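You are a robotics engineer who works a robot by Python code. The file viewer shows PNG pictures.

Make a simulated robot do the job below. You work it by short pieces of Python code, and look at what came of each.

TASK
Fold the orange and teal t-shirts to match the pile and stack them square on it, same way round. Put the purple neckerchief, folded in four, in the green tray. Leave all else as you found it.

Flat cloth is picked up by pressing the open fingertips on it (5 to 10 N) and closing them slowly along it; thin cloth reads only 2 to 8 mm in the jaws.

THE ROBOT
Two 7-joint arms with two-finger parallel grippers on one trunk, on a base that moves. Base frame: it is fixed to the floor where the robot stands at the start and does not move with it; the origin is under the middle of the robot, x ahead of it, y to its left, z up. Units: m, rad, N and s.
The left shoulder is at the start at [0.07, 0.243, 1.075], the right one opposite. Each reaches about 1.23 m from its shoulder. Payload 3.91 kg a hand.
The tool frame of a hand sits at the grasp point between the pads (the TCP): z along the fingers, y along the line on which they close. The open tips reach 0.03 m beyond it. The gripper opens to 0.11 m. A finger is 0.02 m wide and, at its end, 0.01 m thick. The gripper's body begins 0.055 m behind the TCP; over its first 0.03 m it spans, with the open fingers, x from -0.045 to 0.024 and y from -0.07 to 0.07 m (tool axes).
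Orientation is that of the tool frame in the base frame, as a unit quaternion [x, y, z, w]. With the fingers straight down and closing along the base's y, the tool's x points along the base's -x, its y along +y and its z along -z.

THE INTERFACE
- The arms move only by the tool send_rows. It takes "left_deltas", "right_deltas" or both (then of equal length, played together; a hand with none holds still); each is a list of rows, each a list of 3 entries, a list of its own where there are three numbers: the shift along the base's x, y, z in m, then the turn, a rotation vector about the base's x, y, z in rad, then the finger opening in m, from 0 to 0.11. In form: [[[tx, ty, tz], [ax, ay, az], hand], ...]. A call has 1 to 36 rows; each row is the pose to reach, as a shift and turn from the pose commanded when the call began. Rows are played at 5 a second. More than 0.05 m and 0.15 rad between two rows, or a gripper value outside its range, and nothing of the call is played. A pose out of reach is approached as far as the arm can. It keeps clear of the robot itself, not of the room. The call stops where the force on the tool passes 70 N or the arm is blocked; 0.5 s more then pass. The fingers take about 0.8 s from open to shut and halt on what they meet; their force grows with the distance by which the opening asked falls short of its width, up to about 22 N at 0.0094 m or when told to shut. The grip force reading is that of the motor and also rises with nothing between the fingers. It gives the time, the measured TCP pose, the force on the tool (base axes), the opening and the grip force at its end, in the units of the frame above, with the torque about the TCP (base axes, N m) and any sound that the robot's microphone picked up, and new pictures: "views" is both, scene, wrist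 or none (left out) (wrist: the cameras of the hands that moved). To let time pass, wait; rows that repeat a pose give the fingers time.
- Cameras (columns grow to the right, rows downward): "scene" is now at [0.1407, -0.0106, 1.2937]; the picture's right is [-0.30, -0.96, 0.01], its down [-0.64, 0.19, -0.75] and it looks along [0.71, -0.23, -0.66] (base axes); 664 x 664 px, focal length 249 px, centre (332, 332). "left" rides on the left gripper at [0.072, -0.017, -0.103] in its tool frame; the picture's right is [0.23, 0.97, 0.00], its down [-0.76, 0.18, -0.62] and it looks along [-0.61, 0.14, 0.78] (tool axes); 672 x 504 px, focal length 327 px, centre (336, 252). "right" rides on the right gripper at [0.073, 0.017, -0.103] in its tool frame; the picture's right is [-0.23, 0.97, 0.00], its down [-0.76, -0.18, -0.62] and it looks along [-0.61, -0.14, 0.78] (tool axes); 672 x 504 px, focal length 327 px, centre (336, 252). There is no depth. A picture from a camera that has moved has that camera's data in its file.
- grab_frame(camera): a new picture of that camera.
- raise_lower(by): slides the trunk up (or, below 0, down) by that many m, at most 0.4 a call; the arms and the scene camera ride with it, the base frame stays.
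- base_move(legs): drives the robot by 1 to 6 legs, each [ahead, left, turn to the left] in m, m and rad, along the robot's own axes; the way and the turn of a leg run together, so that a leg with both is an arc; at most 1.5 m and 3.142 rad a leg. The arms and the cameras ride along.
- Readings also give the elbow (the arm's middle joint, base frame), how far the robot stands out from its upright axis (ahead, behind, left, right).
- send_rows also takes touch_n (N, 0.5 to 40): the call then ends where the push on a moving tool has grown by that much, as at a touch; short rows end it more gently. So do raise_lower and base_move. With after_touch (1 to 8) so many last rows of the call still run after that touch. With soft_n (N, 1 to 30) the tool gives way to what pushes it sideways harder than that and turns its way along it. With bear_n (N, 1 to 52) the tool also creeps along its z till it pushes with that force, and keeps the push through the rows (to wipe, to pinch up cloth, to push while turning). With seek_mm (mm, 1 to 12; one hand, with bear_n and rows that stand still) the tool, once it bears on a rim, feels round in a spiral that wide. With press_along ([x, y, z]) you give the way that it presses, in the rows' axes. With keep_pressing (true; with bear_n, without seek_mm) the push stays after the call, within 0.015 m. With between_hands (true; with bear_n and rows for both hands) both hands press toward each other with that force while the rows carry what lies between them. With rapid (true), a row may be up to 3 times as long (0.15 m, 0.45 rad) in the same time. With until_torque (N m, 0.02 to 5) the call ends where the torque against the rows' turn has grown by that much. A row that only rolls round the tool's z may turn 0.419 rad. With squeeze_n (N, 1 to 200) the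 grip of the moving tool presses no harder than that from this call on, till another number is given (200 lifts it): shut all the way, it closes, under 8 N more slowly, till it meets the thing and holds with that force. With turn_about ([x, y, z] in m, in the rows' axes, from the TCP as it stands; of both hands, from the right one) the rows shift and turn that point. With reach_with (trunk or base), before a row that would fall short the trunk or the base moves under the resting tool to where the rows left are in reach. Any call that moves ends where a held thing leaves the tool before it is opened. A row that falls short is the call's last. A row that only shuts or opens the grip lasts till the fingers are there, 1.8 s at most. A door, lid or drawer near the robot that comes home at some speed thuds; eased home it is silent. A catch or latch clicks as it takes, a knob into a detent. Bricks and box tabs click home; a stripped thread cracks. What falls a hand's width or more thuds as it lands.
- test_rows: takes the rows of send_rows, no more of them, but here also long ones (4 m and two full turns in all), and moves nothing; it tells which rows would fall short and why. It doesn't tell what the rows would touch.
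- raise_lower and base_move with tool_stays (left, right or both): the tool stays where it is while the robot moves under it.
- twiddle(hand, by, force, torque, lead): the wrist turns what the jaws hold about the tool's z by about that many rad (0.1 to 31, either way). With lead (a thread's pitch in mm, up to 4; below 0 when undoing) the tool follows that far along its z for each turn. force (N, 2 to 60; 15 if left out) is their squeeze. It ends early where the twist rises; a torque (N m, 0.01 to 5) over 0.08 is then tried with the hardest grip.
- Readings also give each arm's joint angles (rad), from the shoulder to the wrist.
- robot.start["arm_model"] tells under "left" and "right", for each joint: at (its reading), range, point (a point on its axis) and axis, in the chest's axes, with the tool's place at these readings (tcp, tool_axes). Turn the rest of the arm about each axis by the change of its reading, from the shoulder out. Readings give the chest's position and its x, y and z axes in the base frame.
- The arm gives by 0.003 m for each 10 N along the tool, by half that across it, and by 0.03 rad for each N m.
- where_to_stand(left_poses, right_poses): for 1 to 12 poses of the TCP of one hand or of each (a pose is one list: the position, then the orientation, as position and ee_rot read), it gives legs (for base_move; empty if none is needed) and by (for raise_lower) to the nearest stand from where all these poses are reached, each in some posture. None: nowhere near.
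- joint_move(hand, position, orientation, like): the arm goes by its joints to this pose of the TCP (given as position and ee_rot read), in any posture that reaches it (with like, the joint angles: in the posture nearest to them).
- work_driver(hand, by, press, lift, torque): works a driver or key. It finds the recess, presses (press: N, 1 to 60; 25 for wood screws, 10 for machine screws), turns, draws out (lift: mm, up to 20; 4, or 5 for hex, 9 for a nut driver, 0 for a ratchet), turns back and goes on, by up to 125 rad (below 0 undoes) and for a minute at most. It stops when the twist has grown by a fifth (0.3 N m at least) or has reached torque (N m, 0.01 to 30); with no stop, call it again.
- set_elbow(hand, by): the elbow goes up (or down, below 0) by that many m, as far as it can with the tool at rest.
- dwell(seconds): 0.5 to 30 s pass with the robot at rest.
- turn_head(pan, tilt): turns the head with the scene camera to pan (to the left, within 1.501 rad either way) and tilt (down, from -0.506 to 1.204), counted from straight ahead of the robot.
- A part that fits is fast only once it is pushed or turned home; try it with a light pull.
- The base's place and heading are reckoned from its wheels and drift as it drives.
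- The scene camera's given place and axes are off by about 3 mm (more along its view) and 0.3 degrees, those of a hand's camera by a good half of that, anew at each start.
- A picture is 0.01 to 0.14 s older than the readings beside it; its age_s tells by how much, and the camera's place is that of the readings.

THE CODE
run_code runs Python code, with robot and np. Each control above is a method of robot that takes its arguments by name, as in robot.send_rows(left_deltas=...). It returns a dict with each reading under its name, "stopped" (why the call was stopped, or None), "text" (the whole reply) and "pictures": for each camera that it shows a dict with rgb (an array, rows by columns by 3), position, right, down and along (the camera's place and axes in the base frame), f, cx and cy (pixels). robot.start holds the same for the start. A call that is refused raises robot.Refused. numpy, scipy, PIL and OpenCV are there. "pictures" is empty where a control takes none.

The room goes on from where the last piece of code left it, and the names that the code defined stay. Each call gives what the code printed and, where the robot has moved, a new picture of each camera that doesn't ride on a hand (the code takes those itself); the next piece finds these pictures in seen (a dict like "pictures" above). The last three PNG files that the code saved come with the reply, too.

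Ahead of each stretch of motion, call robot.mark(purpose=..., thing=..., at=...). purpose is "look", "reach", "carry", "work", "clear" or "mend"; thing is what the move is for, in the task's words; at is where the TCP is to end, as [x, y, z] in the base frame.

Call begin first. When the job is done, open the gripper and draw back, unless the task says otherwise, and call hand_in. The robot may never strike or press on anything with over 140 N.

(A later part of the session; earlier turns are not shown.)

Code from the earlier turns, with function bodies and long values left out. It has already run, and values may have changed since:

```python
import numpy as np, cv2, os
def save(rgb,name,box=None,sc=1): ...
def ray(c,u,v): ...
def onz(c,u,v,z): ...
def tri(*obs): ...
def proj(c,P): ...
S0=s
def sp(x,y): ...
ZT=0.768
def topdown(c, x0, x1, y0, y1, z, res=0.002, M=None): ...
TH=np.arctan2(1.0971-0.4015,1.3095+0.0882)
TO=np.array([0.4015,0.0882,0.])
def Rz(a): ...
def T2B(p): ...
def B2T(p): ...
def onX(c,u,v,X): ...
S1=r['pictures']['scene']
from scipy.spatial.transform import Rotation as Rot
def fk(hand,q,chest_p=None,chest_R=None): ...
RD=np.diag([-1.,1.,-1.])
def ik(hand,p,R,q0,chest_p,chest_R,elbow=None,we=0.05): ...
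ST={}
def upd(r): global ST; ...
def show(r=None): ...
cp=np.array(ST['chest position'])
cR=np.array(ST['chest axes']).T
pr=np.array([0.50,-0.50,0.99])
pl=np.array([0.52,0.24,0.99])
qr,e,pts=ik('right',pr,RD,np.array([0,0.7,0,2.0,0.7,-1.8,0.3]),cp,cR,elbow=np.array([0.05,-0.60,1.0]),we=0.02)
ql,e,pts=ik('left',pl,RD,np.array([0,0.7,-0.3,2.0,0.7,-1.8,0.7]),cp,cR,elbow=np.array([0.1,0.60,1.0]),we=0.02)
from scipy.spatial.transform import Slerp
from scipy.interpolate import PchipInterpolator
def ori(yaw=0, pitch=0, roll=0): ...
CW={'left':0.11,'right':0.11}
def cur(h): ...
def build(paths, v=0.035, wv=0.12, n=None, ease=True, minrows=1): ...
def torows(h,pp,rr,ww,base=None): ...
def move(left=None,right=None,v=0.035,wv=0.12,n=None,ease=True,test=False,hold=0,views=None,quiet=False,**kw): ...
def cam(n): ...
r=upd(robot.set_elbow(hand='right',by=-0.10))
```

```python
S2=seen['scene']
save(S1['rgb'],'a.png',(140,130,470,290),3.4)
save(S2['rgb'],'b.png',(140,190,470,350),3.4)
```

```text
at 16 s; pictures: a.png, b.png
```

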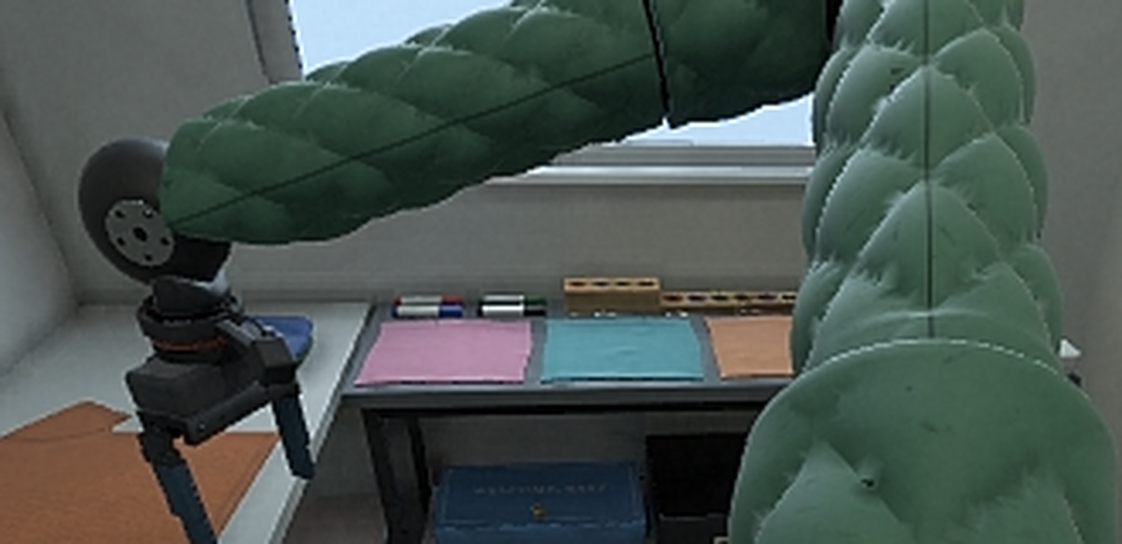

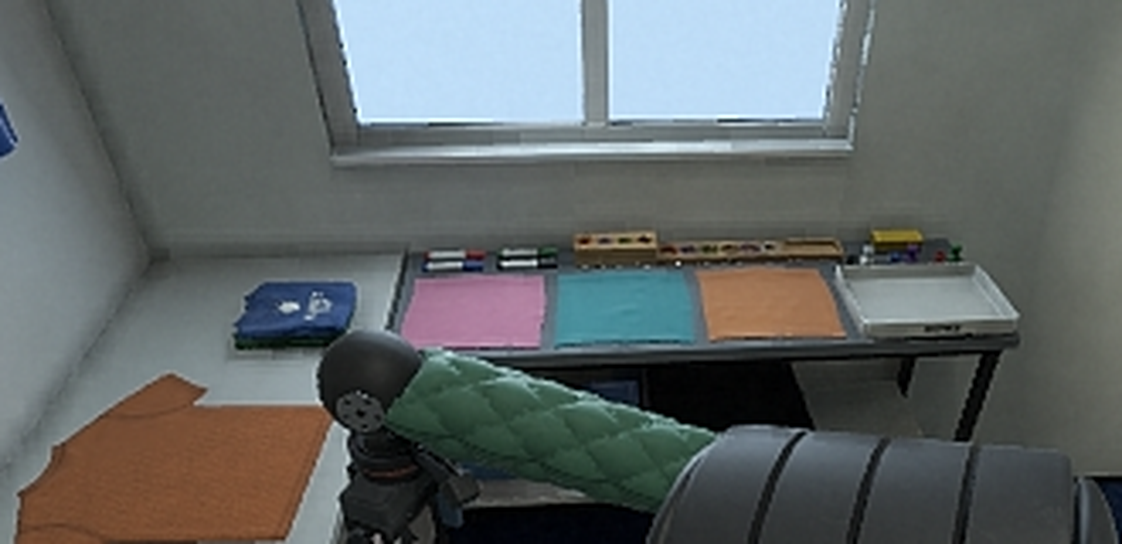

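```python
a=lambda x,y:(S1,140+x/3.4,130+y/3.4); b=lambda x,y:(S2,140+x/3.4,190+y/3.4)
print('corner',B2T(tri(a(78,305),b(152,258))[0]))
print('sill',B2T(tri(a(700,178),b(640,155))[0]))
print('pink fl',B2T(tri(a(357,385),b(398,345))[0]),B2T(tri(a(703,379),b(696,341))[0]))
print('table fr',B2T(tri(a(370,305),b(403,254))[0]))
def basepose():
    x,y,h=ST['robot x, y, heading']; p=B2T([x,y,0]); return p[0],p[1],h-TH
def leg_to(X,Y,H):
    x,y,h=basepose(); dth=H-h
    d=Rz(-h)@np.array([X-x,Y-y,0])
    if abs(dth)<1e-4: return [float(d[0]),float(d[1]),0.]
    V=np.array([[np.sin(dth),-(1-np.cos(dth))],[1-np.cos(dth),np.sin(dth)]])/dth
    u=np.linalg.solve(V,d[:2]); return [float(u[0]),float(u[1]),float(dth)]
print(basepose(),leg_to(-0.42,-0.76,0))
x,y,h=basepose(); lg=leg_to(-0.42,-0.76,0); p=np.array([x,y,0.])
for k in range(10):
    p=p+Rz(h+lg[2]*(k+.5)/10)@np.array([lg[0],lg[1],0])/10; print(p[:2],end=' ')
```

```text
corner [ 0.5127 -1.6397  0.7689]
sill [-0.5052 -1.421   1.0183]
pink fl [-0.0122 -1.323   0.7429] [-0.5476 -1.2677  0.7609]
table fr [ 0.0152 -1.6476  0.7562]
(np.float64(-0.4004403289710223), np.float64(0.09853599816097418), np.float64(-0.46478568047355134)) [0.18031133836967045, -0.8475701027854445, 0.46478568047355134]
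[-0.4204  0.0142] [-0.4363 -0.071 ] [-0.4483 -0.1568] [-0.4563 -0.2431] [-0.4603 -0.3296] [-0.4603 -0.4163] [-0.4562 -0.5028] [-0.4481 -0.5891] [-0.4361 -0.6749] [-0.42   -0.7601]
at 16 s; pictures: none, as the robot has not moved
```

```python
robot.mark(purpose="reach",thing="orange t-shirt",at=list(T2B([0.08,-1.27,0.99])))
r=upd(robot.base_move(legs=[leg_to(-0.42,-0.77,0)])); show(); print(basepose())
r=upd(robot.turn_head(pan=-0.25,tilt=1.05))
S3=r['pictures']['scene']
R=cam('right');L=cam('left')
save(R['rgb'],'r.png',None,1.5);save(L['rgb'],'l.png',None,1.5)
```

```text
left T [ 0.1054 -0.5307  0.9899] z [-0.  0. -1.] y [0.01 1.   0.  ] w 0.11 F [-0.1, 0.3, 0.0] g 0.1 elb [-0.11 -0.07  1.18] q [ 0.83  1.04 -1.2   2.32  1.11 -1.6   1.2 ]
right T [ 0.0802 -1.2694  0.9894] z [-0.  0. -1.] y [0.01 1.   0.  ] w 0.11 F [0.0, -0.2, 0.0] g 0.1 elb [-0.38 -1.42  1.02] q [-0.18  0.84  0.18  2.21  0.94 -1.94  0.39]
stopped None t 21.3 trunk [-0.821, 0.119] out [0.57, 0.27, 0.78, 0.75]
(np.float64(-0.4144469806990864), np.float64(-0.761393873228181), np.float64(-0.007785680473551326))
at 23 s; pictures: scene, r.png, l.png
```

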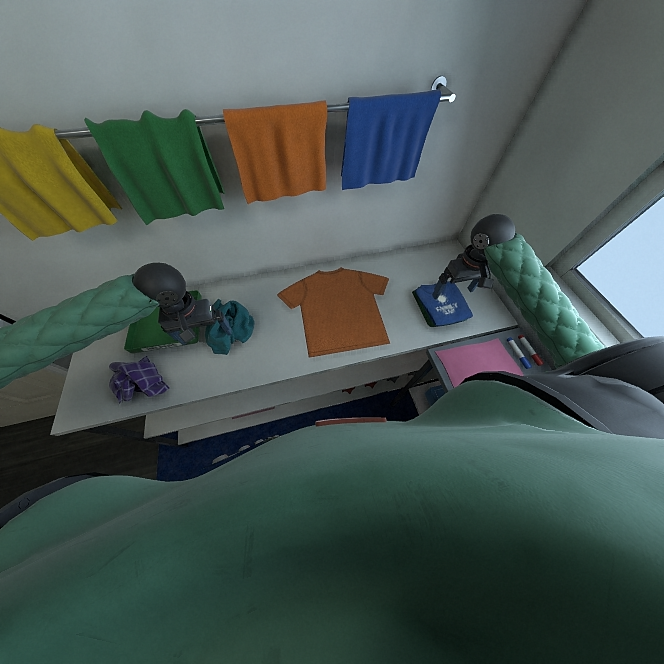

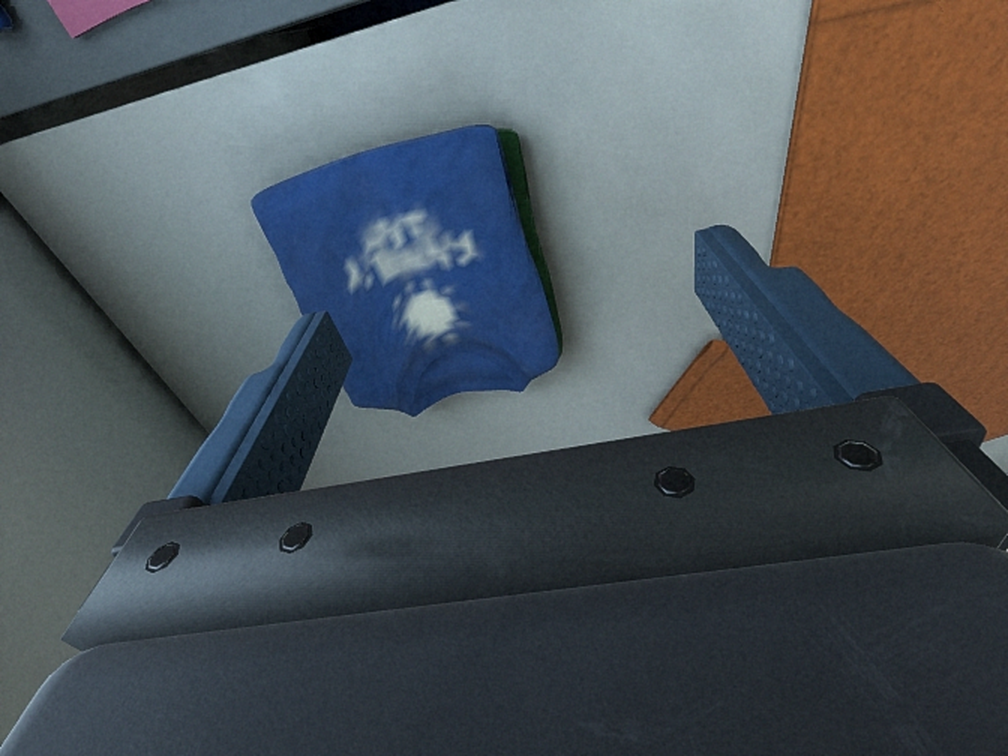

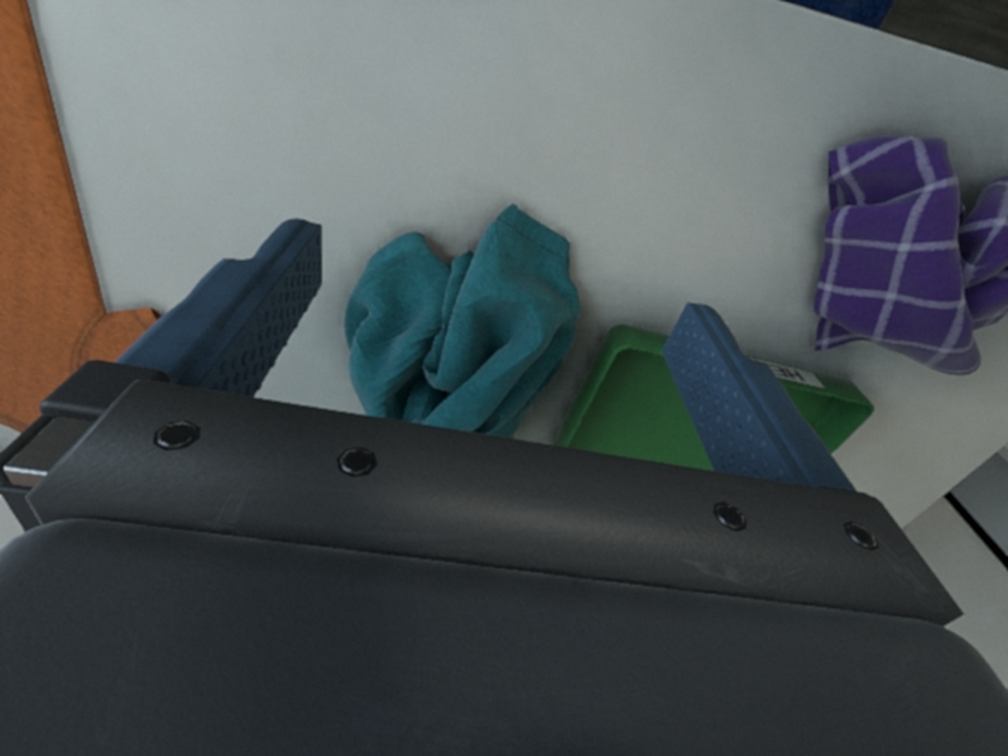

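```python
def ortho(c,X0,X1,Y0,Y1,z=None,res=0.001,name=None,grid=0.05,gain=1.0,pts=None):
    z=ZT if z is None else z
    Q=Rz(TH); M=np.array([[Q[0,0],Q[0,1],TO[0]],[Q[1,0],Q[1,1],TO[1]]])
    im=topdown(c,X0,X1,Y0,Y1,z,res,M)
    im=np.clip(im.astype(float)*gain,0,255).astype(np.uint8); raw=im.copy()
    if grid:
        ov=im.copy()
        for X in np.arange(np.ceil(X0/grid)*grid,X1,grid):
            v=int(round((X1-X)/res)); cv2.line(ov,(0,v),(im.shape[1],v),(255,255,0),1); cv2.putText(im,'%.2f'%X,(2,v-2),0,0.45,(255,255,0),1);cv2.putText(ov,'%.2f'%X,(2,v-2),0,0.45,(255,255,0),1)
        for Y in np.arange(np.ceil(Y0/grid)*grid,Y1,grid):
            u=int(round((Y1-Y)/res)); cv2.line(ov,(u,0),(u,im.shape[0]),(255,255,0),1); cv2.putText(im,'%.2f'%Y,(u+2,12),0,0.4,(255,255,0),1);cv2.putText(ov,'%.2f'%Y,(u+2,12),0,0.4,(255,255,0),1)
        im=cv2.addWeighted(im,0.75,ov,0.25,0)
    if pts is not None:
        for p in pts: cv2.circle(im,(int(round((Y1-p[1])/res)),int(round((X1-p[0])/res))),4,(255,0,0),1)
    if name: save(im,name)
    return raw
R3=R;L3=L
ortho(S3,-0.05,0.55,-1.62,-0.65,res=0.0008,name='a.png',gain=1.4)
ortho(R3,-0.05,0.42,-1.62,-1.0,z=0.80,res=0.0006,name='b.png',gain=1.3)
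save(S3['rgb'],'c.png',(400,260,490,340),10)
```

```text
at 23 s; pictures: a.png, b.png, c.png
```

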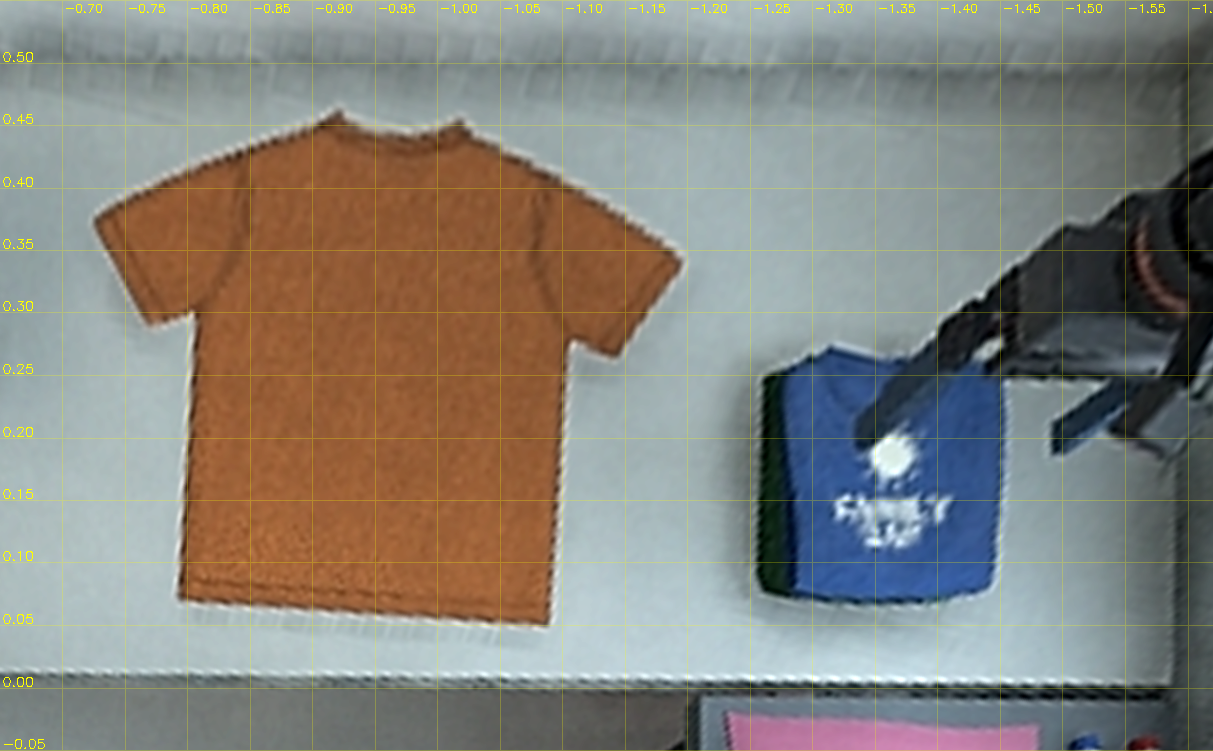

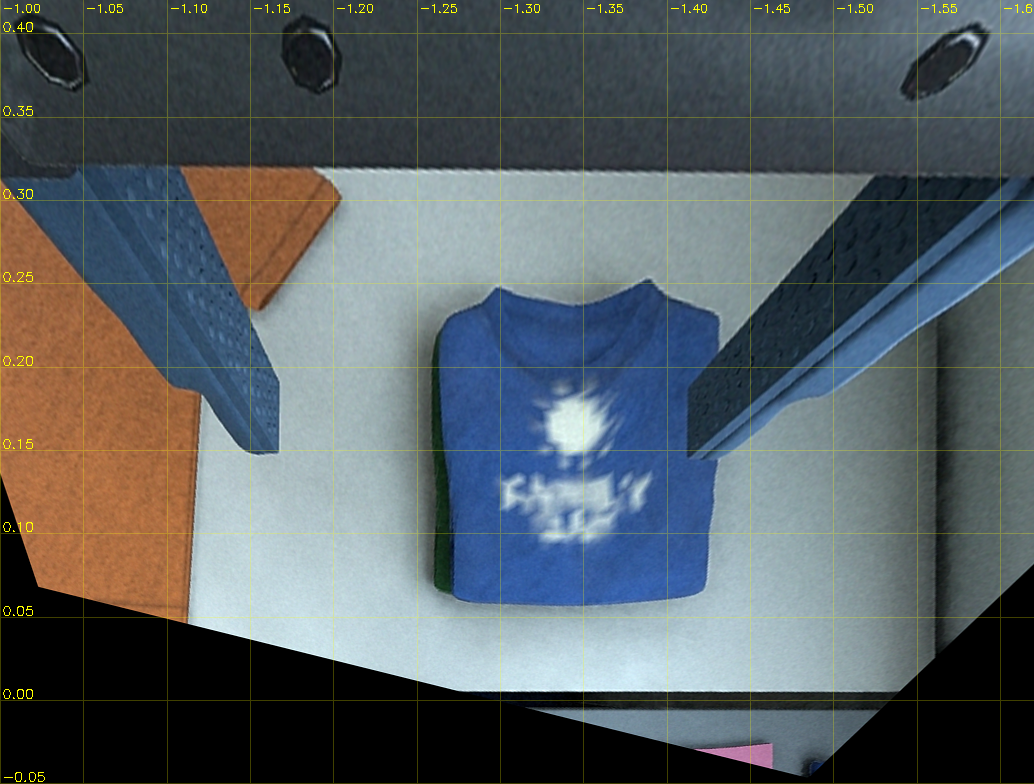

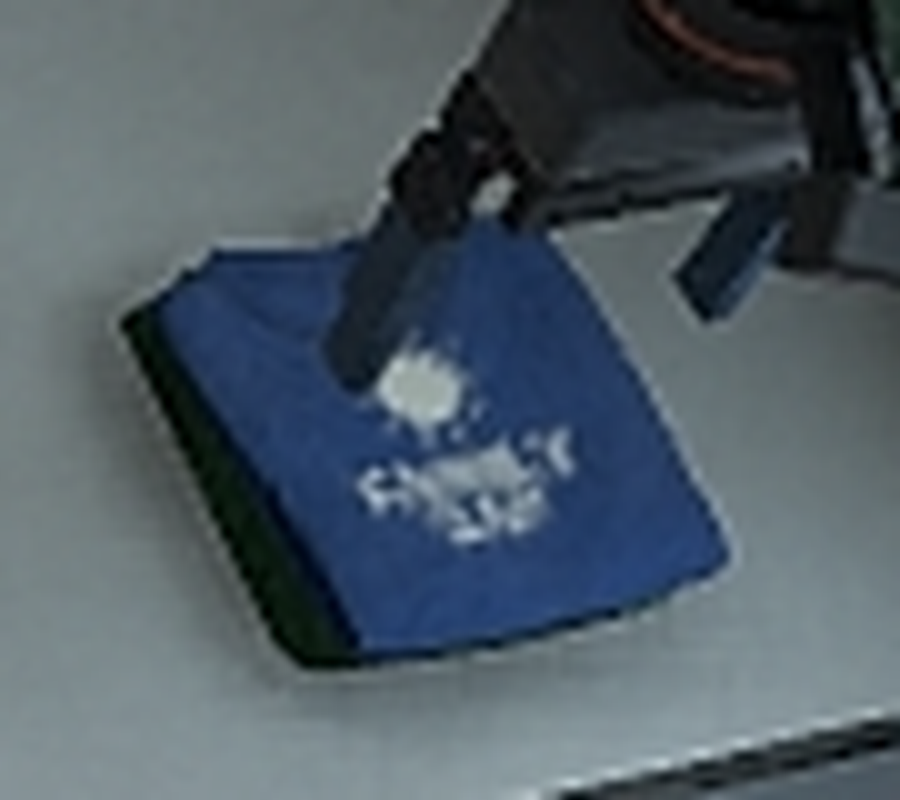

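```python
def T3(*o):
    p,e=tri(*o); return B2T(p).round(4),round(e[0],4)
print('sun',T3((S3,442,298.5),(R3,428/1.5,313/1.5)))
print('collarL',T3((S3,421.3,284.9),(R3,524/1.5,391/1.5)))
print('near right',T3((S3,473,316),(R3,251/1.5,203/1.5)))
print('near left',T3((S3,436,324.5),(R3,494/1.5,126/1.5)))
def o2p(px,py,X1,Y1,res,z): return T2B([X1-py*res,Y1-px*res,z])
print('sleeve R tip',T3((S3,*proj(S3,o2p(683,263,.55,-.65,.0008,ZT))),(R3,649/1.5,418/1.5)))
print('sleeve R low',T3((S3,*proj(S3,o2p(617,358,.55,-.65,.0008,ZT))),(R3,714/1.5,339/1.5)))
print('sleeve L low',T3((S3,*proj(S3,o2p(150,326,.55,-.65,.0008,ZT))),(L3,152/1.5,307/1.5)))
print('armpit L',T3((S3,*proj(S3,o2p(194,311,.55,-.65,.0008,ZT))),(L3,107/1.5,313/1.5)))
print('towels',T3((S3,247,204),(S0,352,173)),T3((S3,326,190),(S0,390,165)),T3((S3,342,190),(S0,397,165)),T3((S3,415,177),(S0,428,160)),T3((S3,147,225),(S0,293,186)))
save(S3['rgb'],'a.png',(90,170,450,370),3)
```

```text
sun (array([ 0.1698, -1.348 ,  0.7914]), 0.0008)
collarL (array([ 0.2521, -1.2968,  0.795 ]), 0.0004)
near right (array([ 0.0725, -1.4338,  0.7786]), 0.0008)
near left (array([ 0.0653, -1.2711,  0.7934]), 0.0019)
sleeve R tip (array([ 0.3409, -1.1977,  0.763 ]), 0.0021)
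sleeve R low (array([ 0.2609, -1.1427,  0.7683]), 0.002)
sleeve L low (array([ 0.2848, -0.7702,  0.766 ]), 0.0047)
armpit L (array([ 0.2977, -0.8054,  0.7657]), 0.0042)
towels (array([ 0.4033, -0.7189,  1.1373]), 0.0027) (array([ 0.412 , -0.9496,  1.1389]), 0.0013) (array([ 0.4109, -0.9979,  1.1338]), 0.0002) (array([ 0.4097, -1.2334,  1.136 ]), 0.0033) (array([ 0.3859, -0.4527,  1.1338]), 0.002)
at 23 s; pictures: a.png
```

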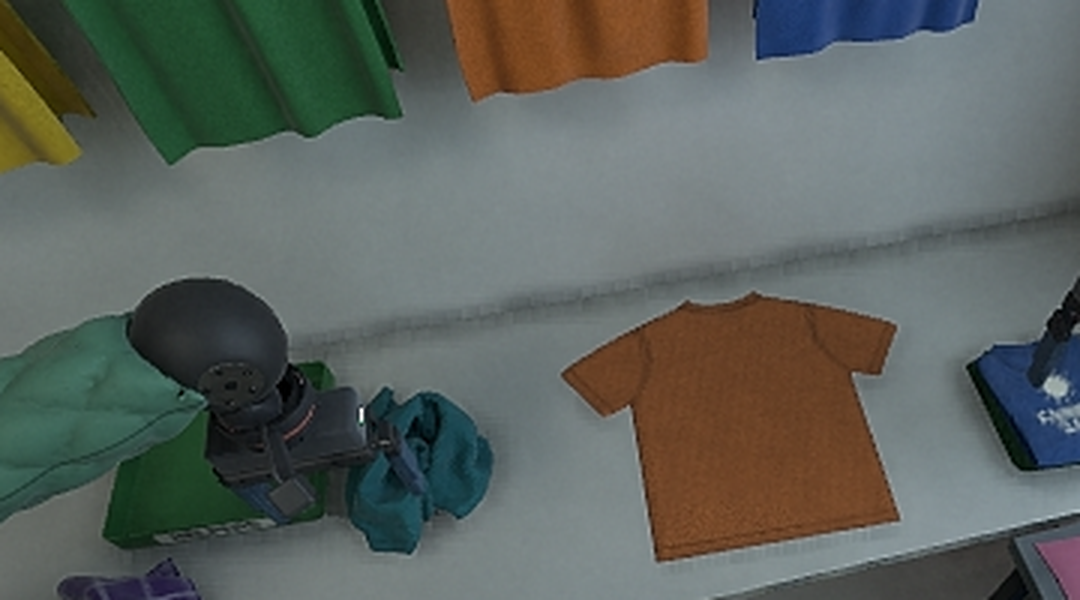

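```python
ZT=0.766
class Fr:
    def __init__(s,o,a): s.o=np.array(o,float); s.a=a; s.u=np.array([np.cos(np.radians(a)),np.sin(np.radians(a))]); s.v=np.array([-s.u[1],s.u[0]])
    def __call__(s,u,v,z): return np.r_[s.o+u*s.u+v*s.v,z]
    def inv(s,p): d=np.array(p[:2])-s.o; return np.array([d@s.u,d@s.v])
F=Fr((0.060,-0.941),-4.2)
pL=F(0.288,0.205,0.822); pR=F(0.027,0.124,0.822)
O=ori(-4.2)
lw=[([0.26,-0.71,0.93],O,0.06),(pL,O,0.036)]; rw=[([0.09,-0.93,0.92],O,0.06),(pR,O,0.036)]
move(left=lw,right=rw,test=True)
robot.mark(purpose="reach",thing="orange t-shirt",at=list(T2B(pL)))
r=move(left=lw,right=rw,v=0.04)
def wv_(h,name,X0,X1,Y0,Y1,z=None,res=0.0004,grid=0.02,pts=None):
    c=cam(h); ortho(c,X0,X1,Y0,Y1,z,res,name,grid,1.3,pts); return c
def up(c,name,sc=1.5,gain=1.2):
    save(np.clip(np.asarray(c['rgb'])[::-1,::-1]*gain,0,255),name,None,sc)
L=cam('left');R=cam('right'); up(L,'l.png'); up(R,'r.png')
```

```text
17 every row is in reach
left T [ 0.3623 -0.7551  0.8212] z [ 0. -0. -1.] y [ 0.07  1.   -0.  ] w 0.0359 F [0.2, 0.2, 0.3] g 0.0 elb [ 0.07 -0.35  1.07] q [ 0.92  0.4  -1.3   1.48  0.97 -1.49  0.96]
right T [ 0.0969 -0.8178  0.8234] z [-0. -0. -1.] y [ 0.07  1.   -0.  ] w 0.0363 F [0.3, 0.1, -0.1] g 0.1 elb [-0.13 -1.26  0.95] q [ 0.44  0.55 -1.07  2.06  0.65 -1.76  1.24]
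stopped None t 27.0 trunk [-0.821, 0.119] out [0.84, 0.27, 0.51, 0.59]
at 27 s; pictures: scene, l.png, r.png
```

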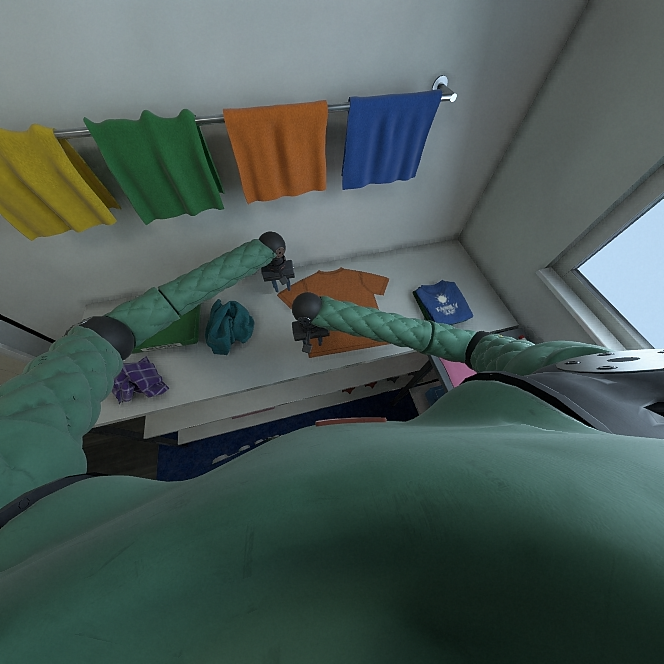

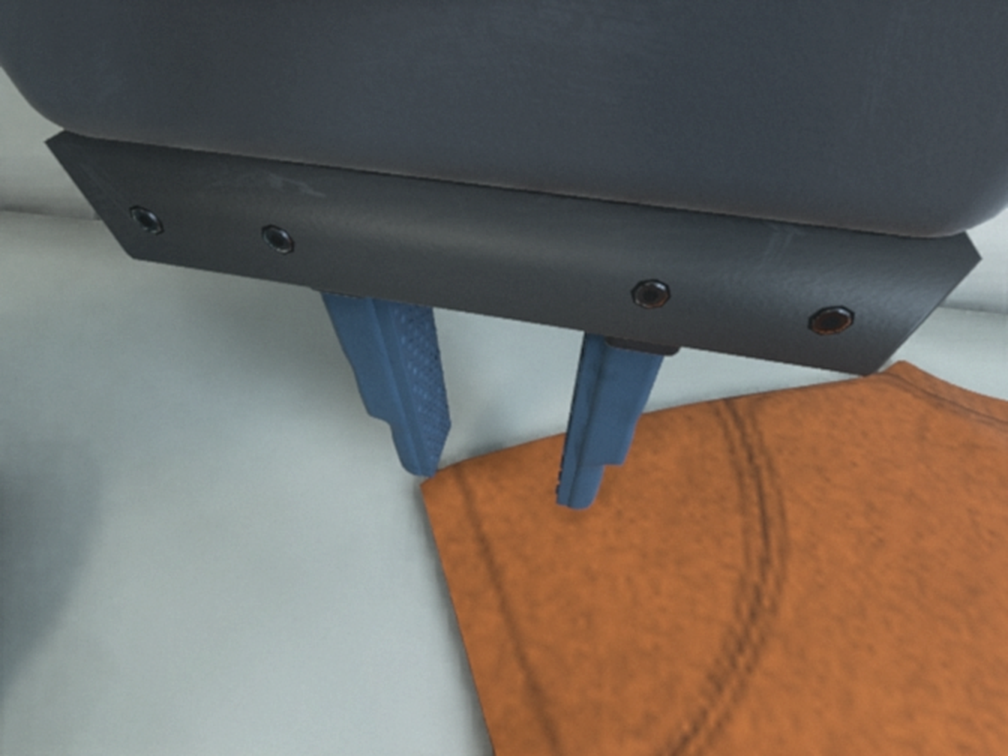

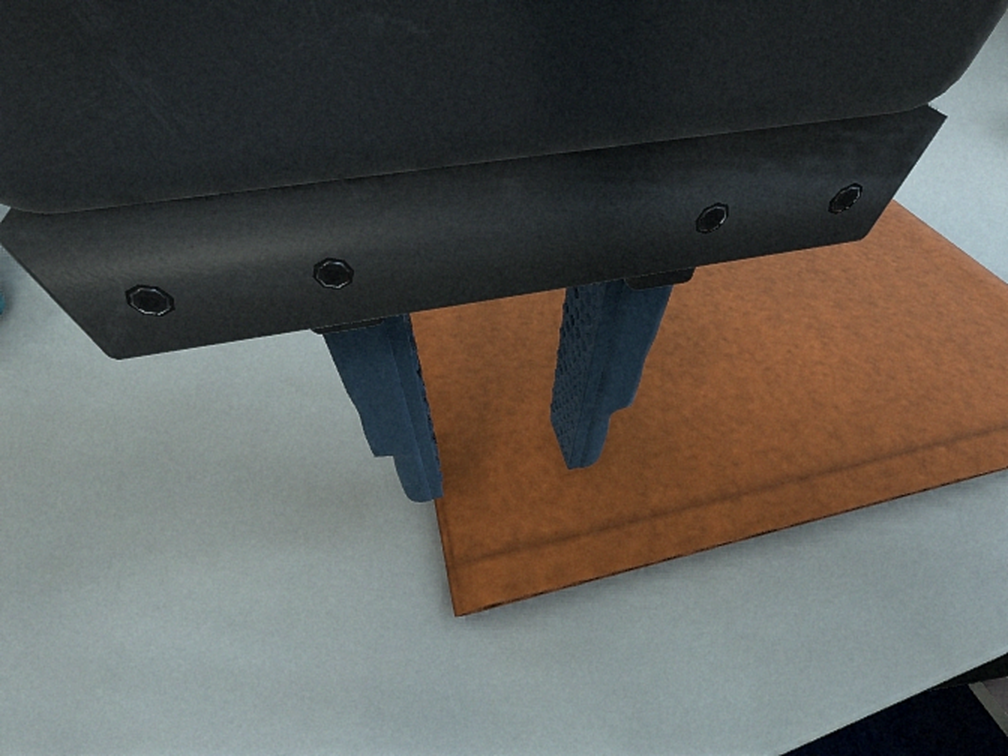

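```python
def U(c,x,y,sc=1.5): return (c,671.5-(x+.5)/sc+0.5,503.5-(y+.5)/sc+0.5)
def UP(c,x,y,z=None,sc=1.5): return B2T(onz(*U(c,x,y,sc),ZT+0.002 if z is None else z))
for n,c,xy in[('slv tip',L,(421,483)),('cuff',L,(495,755)),('collar',L,(903,361)),('hem corner',R,(456,615)),('side',R,(412,315)),('hem',R,(1005,468))]:
    p=UP(c,*xy); print(n,p,F.inv(p))
print(T3(U(L,421,483),(S3,*proj(S3,o2p(93,219,.55,-.65,.0008,ZT)))))
print(T3(U(R,456,615),(S3,*proj(S3,o2p(179,599,.55,-.65,.0008,ZT)))))
S4=seen['scene']
ortho(S4,-0.0,0.32,-1.52,-1.2,z=0.792,res=0.0005,name='a.png',gain=1.4,grid=0.02)
```

```text
slv tip [ 0.3625 -0.7266  0.768 ] [0.286  0.2359]
cuff [ 0.2923 -0.7648  0.768 ] [0.2187 0.1928]
collar [ 0.4495 -0.9133  0.768 ] [0.3864 0.0562]
hem corner [ 0.0639 -0.7932  0.768 ] [-0.007   0.1477]
side [ 0.1938 -0.805   0.768 ] [0.1235 0.1454]
hem [ 0.0517 -0.9951  0.768 ] [-0.0043 -0.0546]
(array([ 0.356 , -0.7284,  0.7859]), 0.003)
(array([ 0.0573, -0.7932,  0.7959]), 0.0004)
at 27 s; pictures: a.png
```

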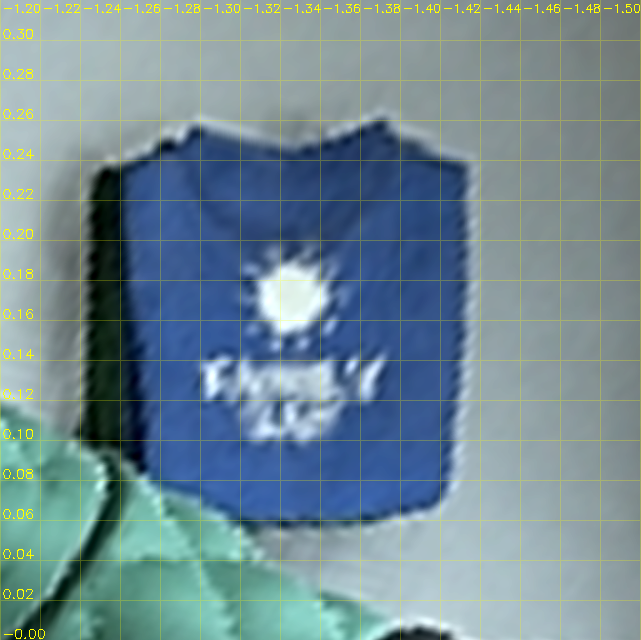

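```python
def pinch(hands,keep=None,N=7,w_end=0.0,steps=7,wait=5,extra=3,quiet=False):
    # keep: {hand:+1/-1/0}: finger on the tool's +y / -y side stays put (0: both move)
    args={}
    for h in hands:
        w0=CW[h]; R=Rot.from_quat(ST[h+'_ee_rot']).as_matrix(); y=R[:,1].copy(); y[2]=0
        k=(keep or {}).get(h,0); rows=[[[0,0,0],[0,0,0],w0]]*wait
        for w in list(np.linspace(w0,w_end,steps+1)[1:])+[w_end]*extra:
            rows.append([(k*y*(w0-max(w,0.005))/2).tolist(),[0,0,0],float(w)])
        args[h+'_deltas']=rows; CW[h]=w_end
    r=upd(robot.send_rows(**args,bear_n=N))
    if not quiet: print(r['text'][:0]); show()
    return r
pL=F(0.275,0.203,0.803); pR=F(0.020,0.123,0.803)
r=move(left=[(pL,O,0.036)],right=[(pR,O,0.036)],v=0.012)
robot.mark(purpose="work",thing="orange t-shirt",at=list(T2B(pL)))
r=pinch(['left','right'],{'left':-1,'right':-1})
print(r['text'])
L=cam('left');R=cam('right'); up(L,'l.png'); up(R,'r.png')
```

```text
left T [ 0.3493 -0.7591  0.8033] z [-0.01 -0.   -1.  ] y [ 0.08  1.   -0.  ] w 0.0359 F [0.1, 0.3, 0.3] g 0.2 elb [ 0.07 -0.35  1.06] q [ 0.9   0.4  -1.33  1.48  0.97 -1.47  0.96]
right T [ 0.0881 -0.8195  0.8026] z [ 0.01  0.   -1.  ] y [0.08 1.   0.  ] w 0.0363 F [0.2, 0.0, -0.4] g 0.0 elb [-0.14 -1.27  0.95] q [ 0.42  0.56 -1.08  2.06  0.62 -1.71  1.23]
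stopped None t 28.7 trunk [-0.821, 0.119] out [0.82, 0.27, 0.51, 0.6]

left T [ 0.3486 -0.7744  0.7923] z [ 0.    0.01 -1.  ] y [0.08 1.   0.01] w 0.004 F [0.1, 1.6, 6.7] g 22.1 elb [ 0.07 -0.36  1.06] q [ 0.9   0.37 -1.33  1.45  0.94 -1.46  0.97]
right T [ 0.0872 -0.8334  0.7939] z [ 0.  0. -1.] y [0.07 1.   0.  ] w 0.0066 F [-0.2, 1.8, 6.6] g 2.7 elb [-0.15 -1.28  0.95] q [ 0.4   0.58 -1.07  2.05  0.62 -1.69  1.21]
stopped None t 36.7 trunk [-0.821, 0.119] out [0.82, 0.27, 0.5, 0.61]
time_s: 36.7
left_position: [1.0586, -0.4498, 0.7923]
left_ee_rot: [-0.191, 0.982, 0.003, 0.0]
left_wrist_force: [0.1, 1.6, 6.7]
left_mean force: [0.05, 1.7, 6.82]
left_torque: [0.0, 0.0, 0.01]
left_width: 0.004
left_gripper_force: 22.1
left_joint angles: [0.895, 0.372, -1.332, 1.452, 0.944, -1.464, 0.969]
left_elbow: [0.623, -0.207, 1.059]
right_position: [0.8509, -0.6191, 0.7939]
right_ee_rot: [-0.193, 0.981, 0.002, 0.001]
right_wrist_force: [-0.2, 1.8, 6.6]
right_mean force: [-0.4, 1.94, 6.57]
right_torque: [-0.04, 0.02, 0.0]
right_width: 0.0066
right_gripper_force: 2.7
right_joint angles: [0.405, 0.581, -1.073, 2.051, 0.625, -1.691, 1.213]
right_elbow: [0.838, -1.122, 0.95]
left joints allow a turn about the tool's z of: [4.014, -2.618]
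right joints allow a turn about the tool's z of: [2.618, -5.061]
trunk travel left (down, up): [-0.821, 0.119]
robot x, y, heading: [0.3695, -0.7779, 0.454]
stands out: [0.82, 0.27, 0.5, 0.61]
chest position: [0.3793, -0.7768, 1.3785]
chest axes: [[0.8988, 0.4383, -0.0074], [-0.4383, 0.8988, 0.0004], [0.0068, 0.0029, 1.0]]
head pan, tilt: [-0.248, 1.051]
at 37 s; pictures: scene, l.png, r.png
```

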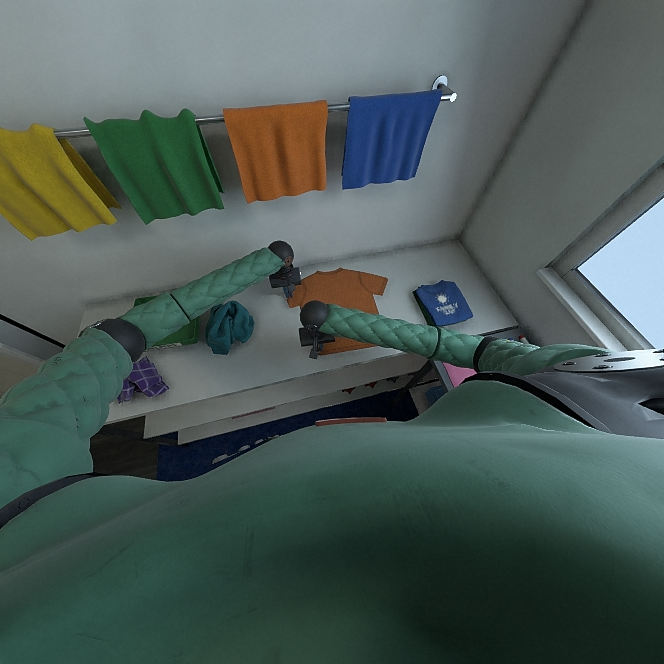

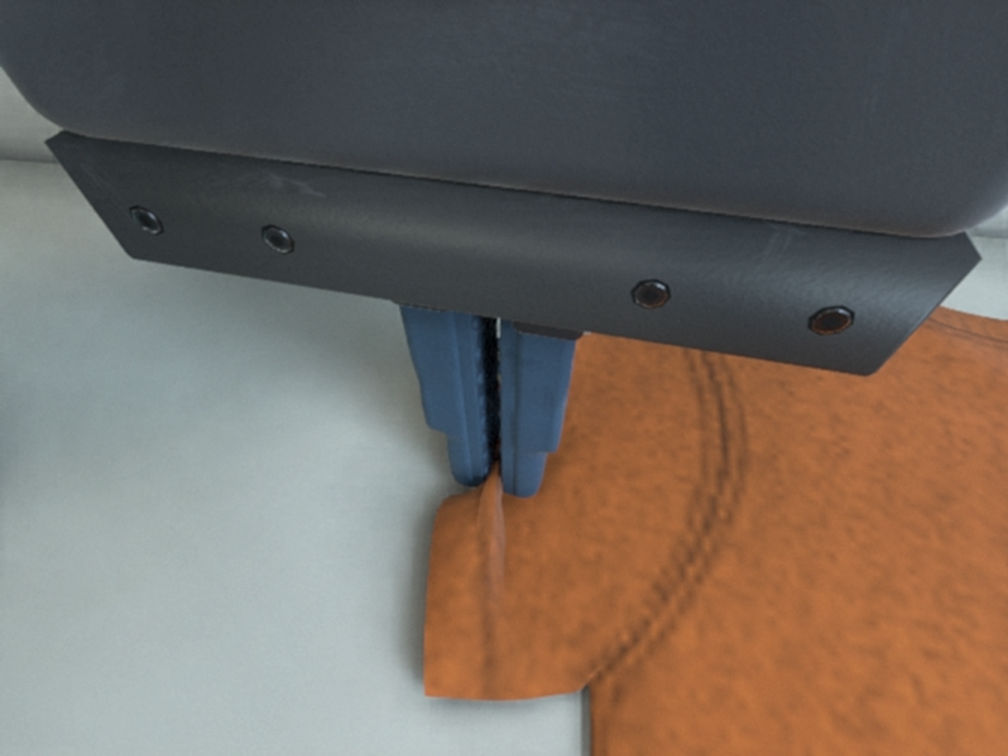

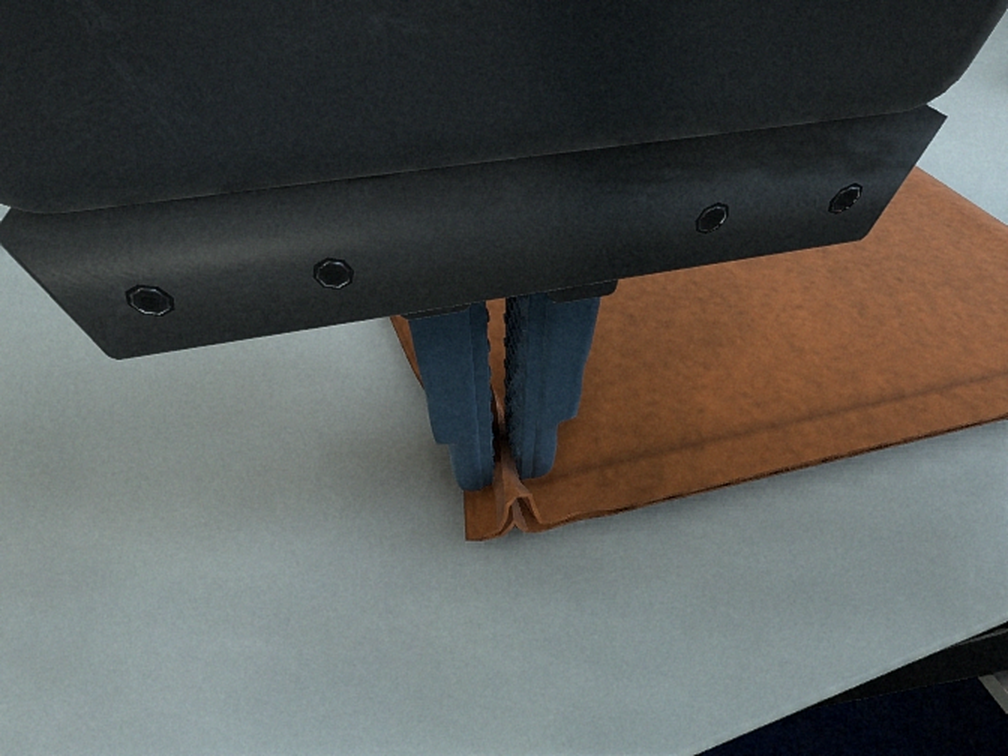

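```python
ZT=0.763
def tip(p,R): return np.array(p)-0.03*R[:,2]   # TCP for a fingertip point
def W(u,v,h,roll=0,w=None,Fm=None,pitch=0,yaw=0):
    Fm=Fm or F; R=ori(Fm.a+yaw,pitch,roll); return (tip(Fm(u,v,ZT+h),R),R,w)
print(F.inv(cur('left')[0]),F.inv(cur('right')[0]))
lw=[W(0.275,0.172,0.035,4),W(0.275,0.135,0.070,10),W(0.275,0.085,0.088,18)]
rw=[W(0.020,0.102,0.015,6),W(0.020,0.088,0.032,16),W(0.020,0.068,0.045,28)]
lw2=[W(0.275,0.030,0.070,25),W(0.275,-0.014,0.020,30)]
rw2=[W(0.020,0.058,0.036,38),W(0.020,0.060,0.018,45)]
move(left=lw+lw2,right=rw+rw2,test=True)
robot.mark(purpose="work",thing="orange t-shirt",at=list(T2B(lw2[-1][0])))
r=move(left=lw,right=rw,v=0.018,wv=0.07)
L=cam('left');R=cam('right'); up(L,'l.png'); up(R,'r.png')
```

```text
[0.2756 0.1873] [0.0192 0.1093]
10 every row is in reach
left T [ 0.339  -0.8865  0.8767] z [ 0.02  0.31 -0.95] y [0.07 0.95 0.31] w 0.0037 F [0.1, 0.2, 0.1] g 21.3 elb [ 0.12 -0.49  1.1 ] q [ 1.03  0.14 -1.42  1.37  0.9  -1.81  1.13]
right T [ 0.0837 -0.8897  0.8316] z [ 0.04  0.46 -0.89] y [0.06 0.88 0.46] w 0.004 F [0.0, 0.2, 0.1] g 21.9 elb [-0.23 -1.37  0.99] q [ 0.24  0.8  -0.84  2.15  0.94 -1.22  1.01]
stopped None t 39.3 trunk [-0.821, 0.119] out [0.81, 0.27, 0.36, 0.71]
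at 40 s; pictures: scene, l.png, r.png
```

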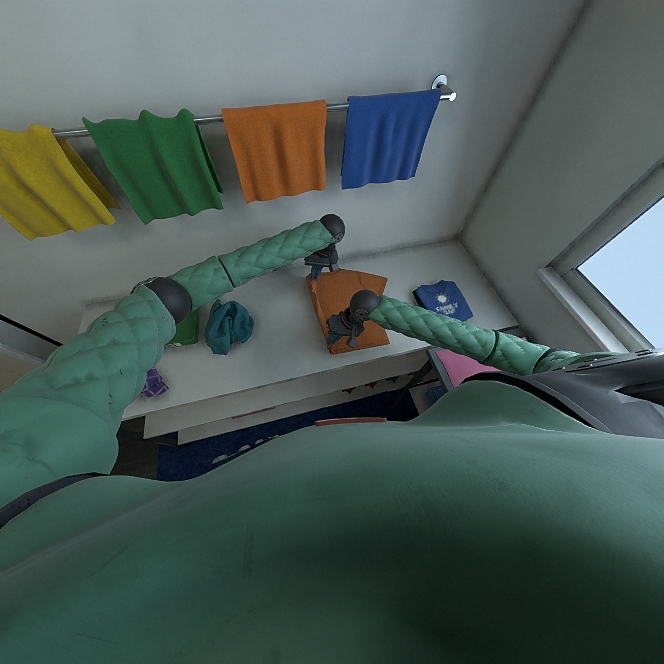

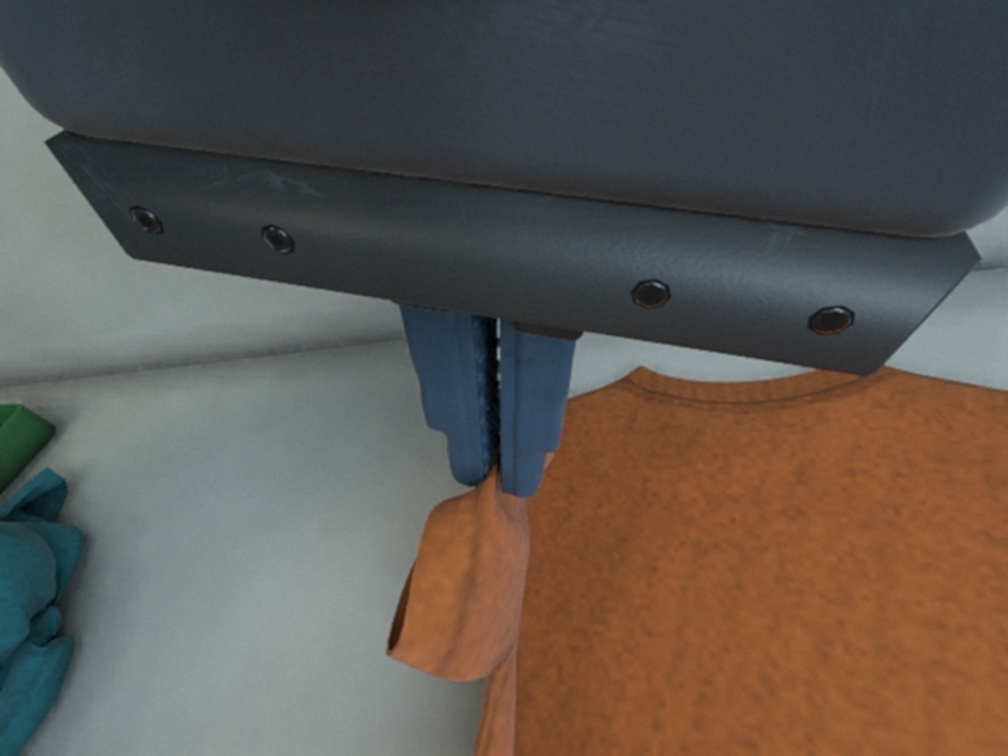

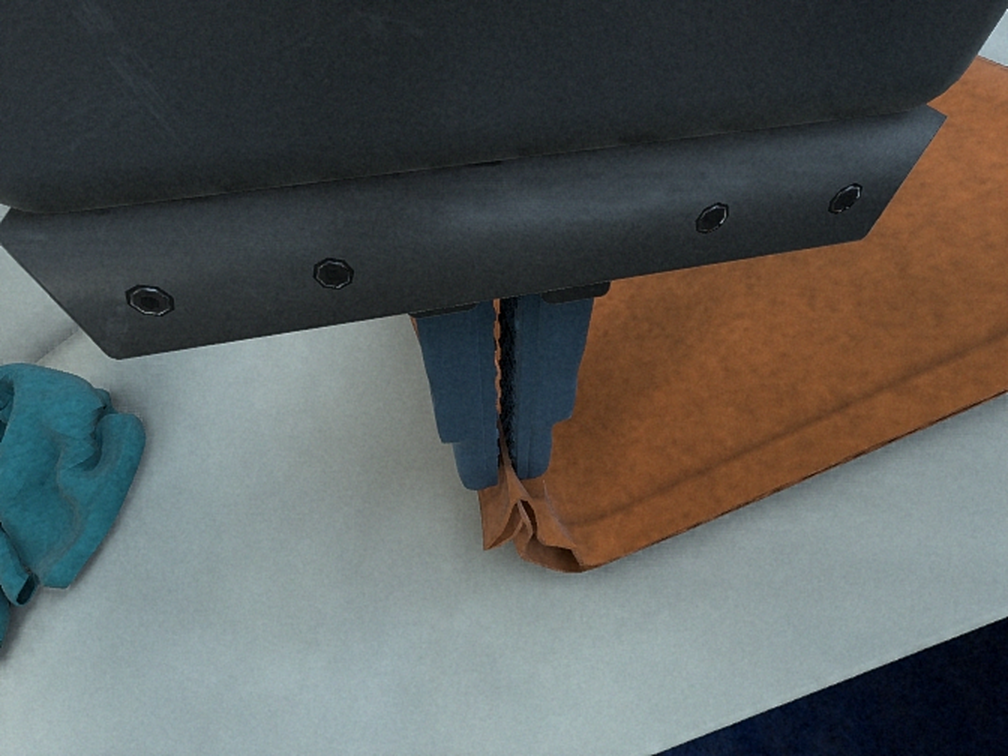

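```python
S=seen['scene']
save(np.clip(S['rgb']*1.3,0,255),'a.png',(480,200,664,400),5)
save(np.clip(S2['rgb']*1.3,0,255),'b.png',(210,205,290,265),10)
print(T3((S,538,273),(S2,237.6,238)))
def elbow_pred(h,p,R):
    cp=np.array(ST['chest position']); cR=np.array(ST['chest axes']).T
    q,e,pts=ik(h,T2B(p),Rz(TH)@R,np.array(ST[h+'_joint angles']),cp,cR)
    return q.round(2),round(e,4),B2T(pts[3]).round(3)
print(elbow_pred('right',*rw2[-1][:2]),elbow_pred('left',*lw2[-1][:2]))
```

```text
(array([ 0.0792, -1.5468,  0.9846]), 0.0072)
(array([ 0.12,  0.82, -0.75,  2.05,  1.21, -0.94,  0.72]), np.float64(0.0), array([-0.275, -1.394,  0.986])) (array([ 1.02, -0.15, -1.54,  0.97,  0.82, -1.82,  1.1 ]), np.float64(0.0), array([ 0.109, -0.652,  1.101]))
at 40 s; pictures: a.png, b.png
```

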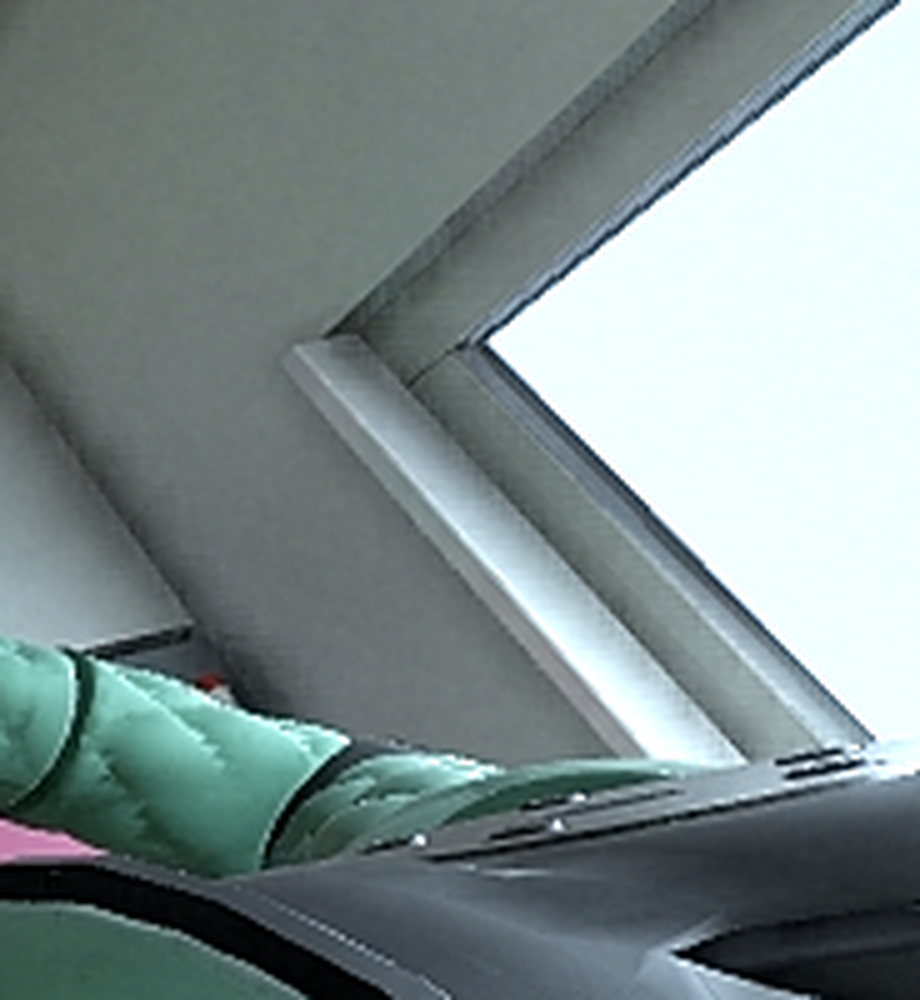

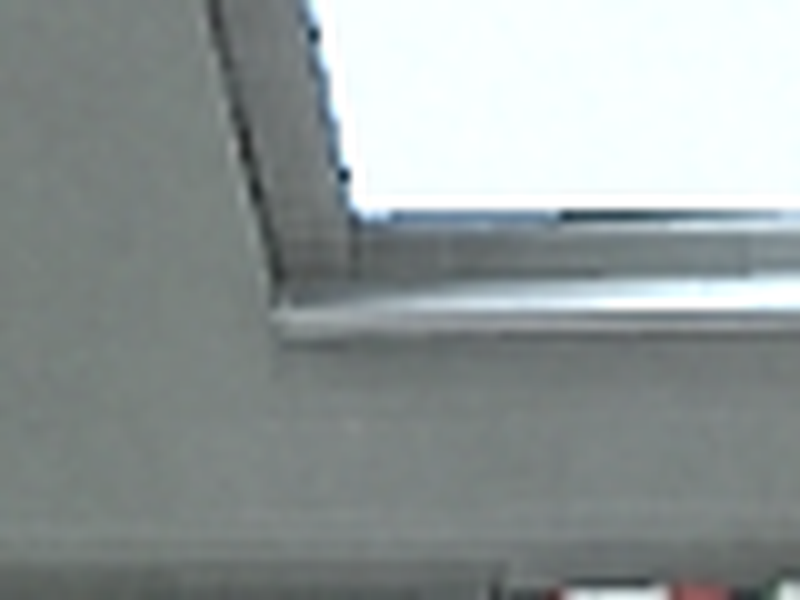

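```python
r=move(left=lw2,right=rw2,v=0.02,wv=0.07)
L=cam('left');R=cam('right'); up(L,'l.png'); up(R,'r.png')
```

```text
left T [ 0.3323 -0.9903  0.8088] z [ 0.04  0.5  -0.87] y [0.06 0.87 0.5 ] w 0.0037 F [-0.3, 0.3, 0.1] g 21.3 elb [ 0.11 -0.64  1.1 ] q [ 1.02 -0.15 -1.54  0.98  0.81 -1.82  1.11]
right T [ 0.0837 -0.9047  0.8027] z [ 0.05  0.71 -0.7 ] y [0.05 0.7  0.71] w 0.004 F [0.0, 0.0, 0.0] g 21.9 elb [-0.28 -1.39  1.  ] q [ 0.12  0.84 -0.77  2.05  1.24 -0.91  0.7 ]
stopped None t 42.1 trunk [-0.821, 0.119] out [0.8, 0.27, 0.32, 0.73]
at 43 s; pictures: scene, l.png, r.png
```

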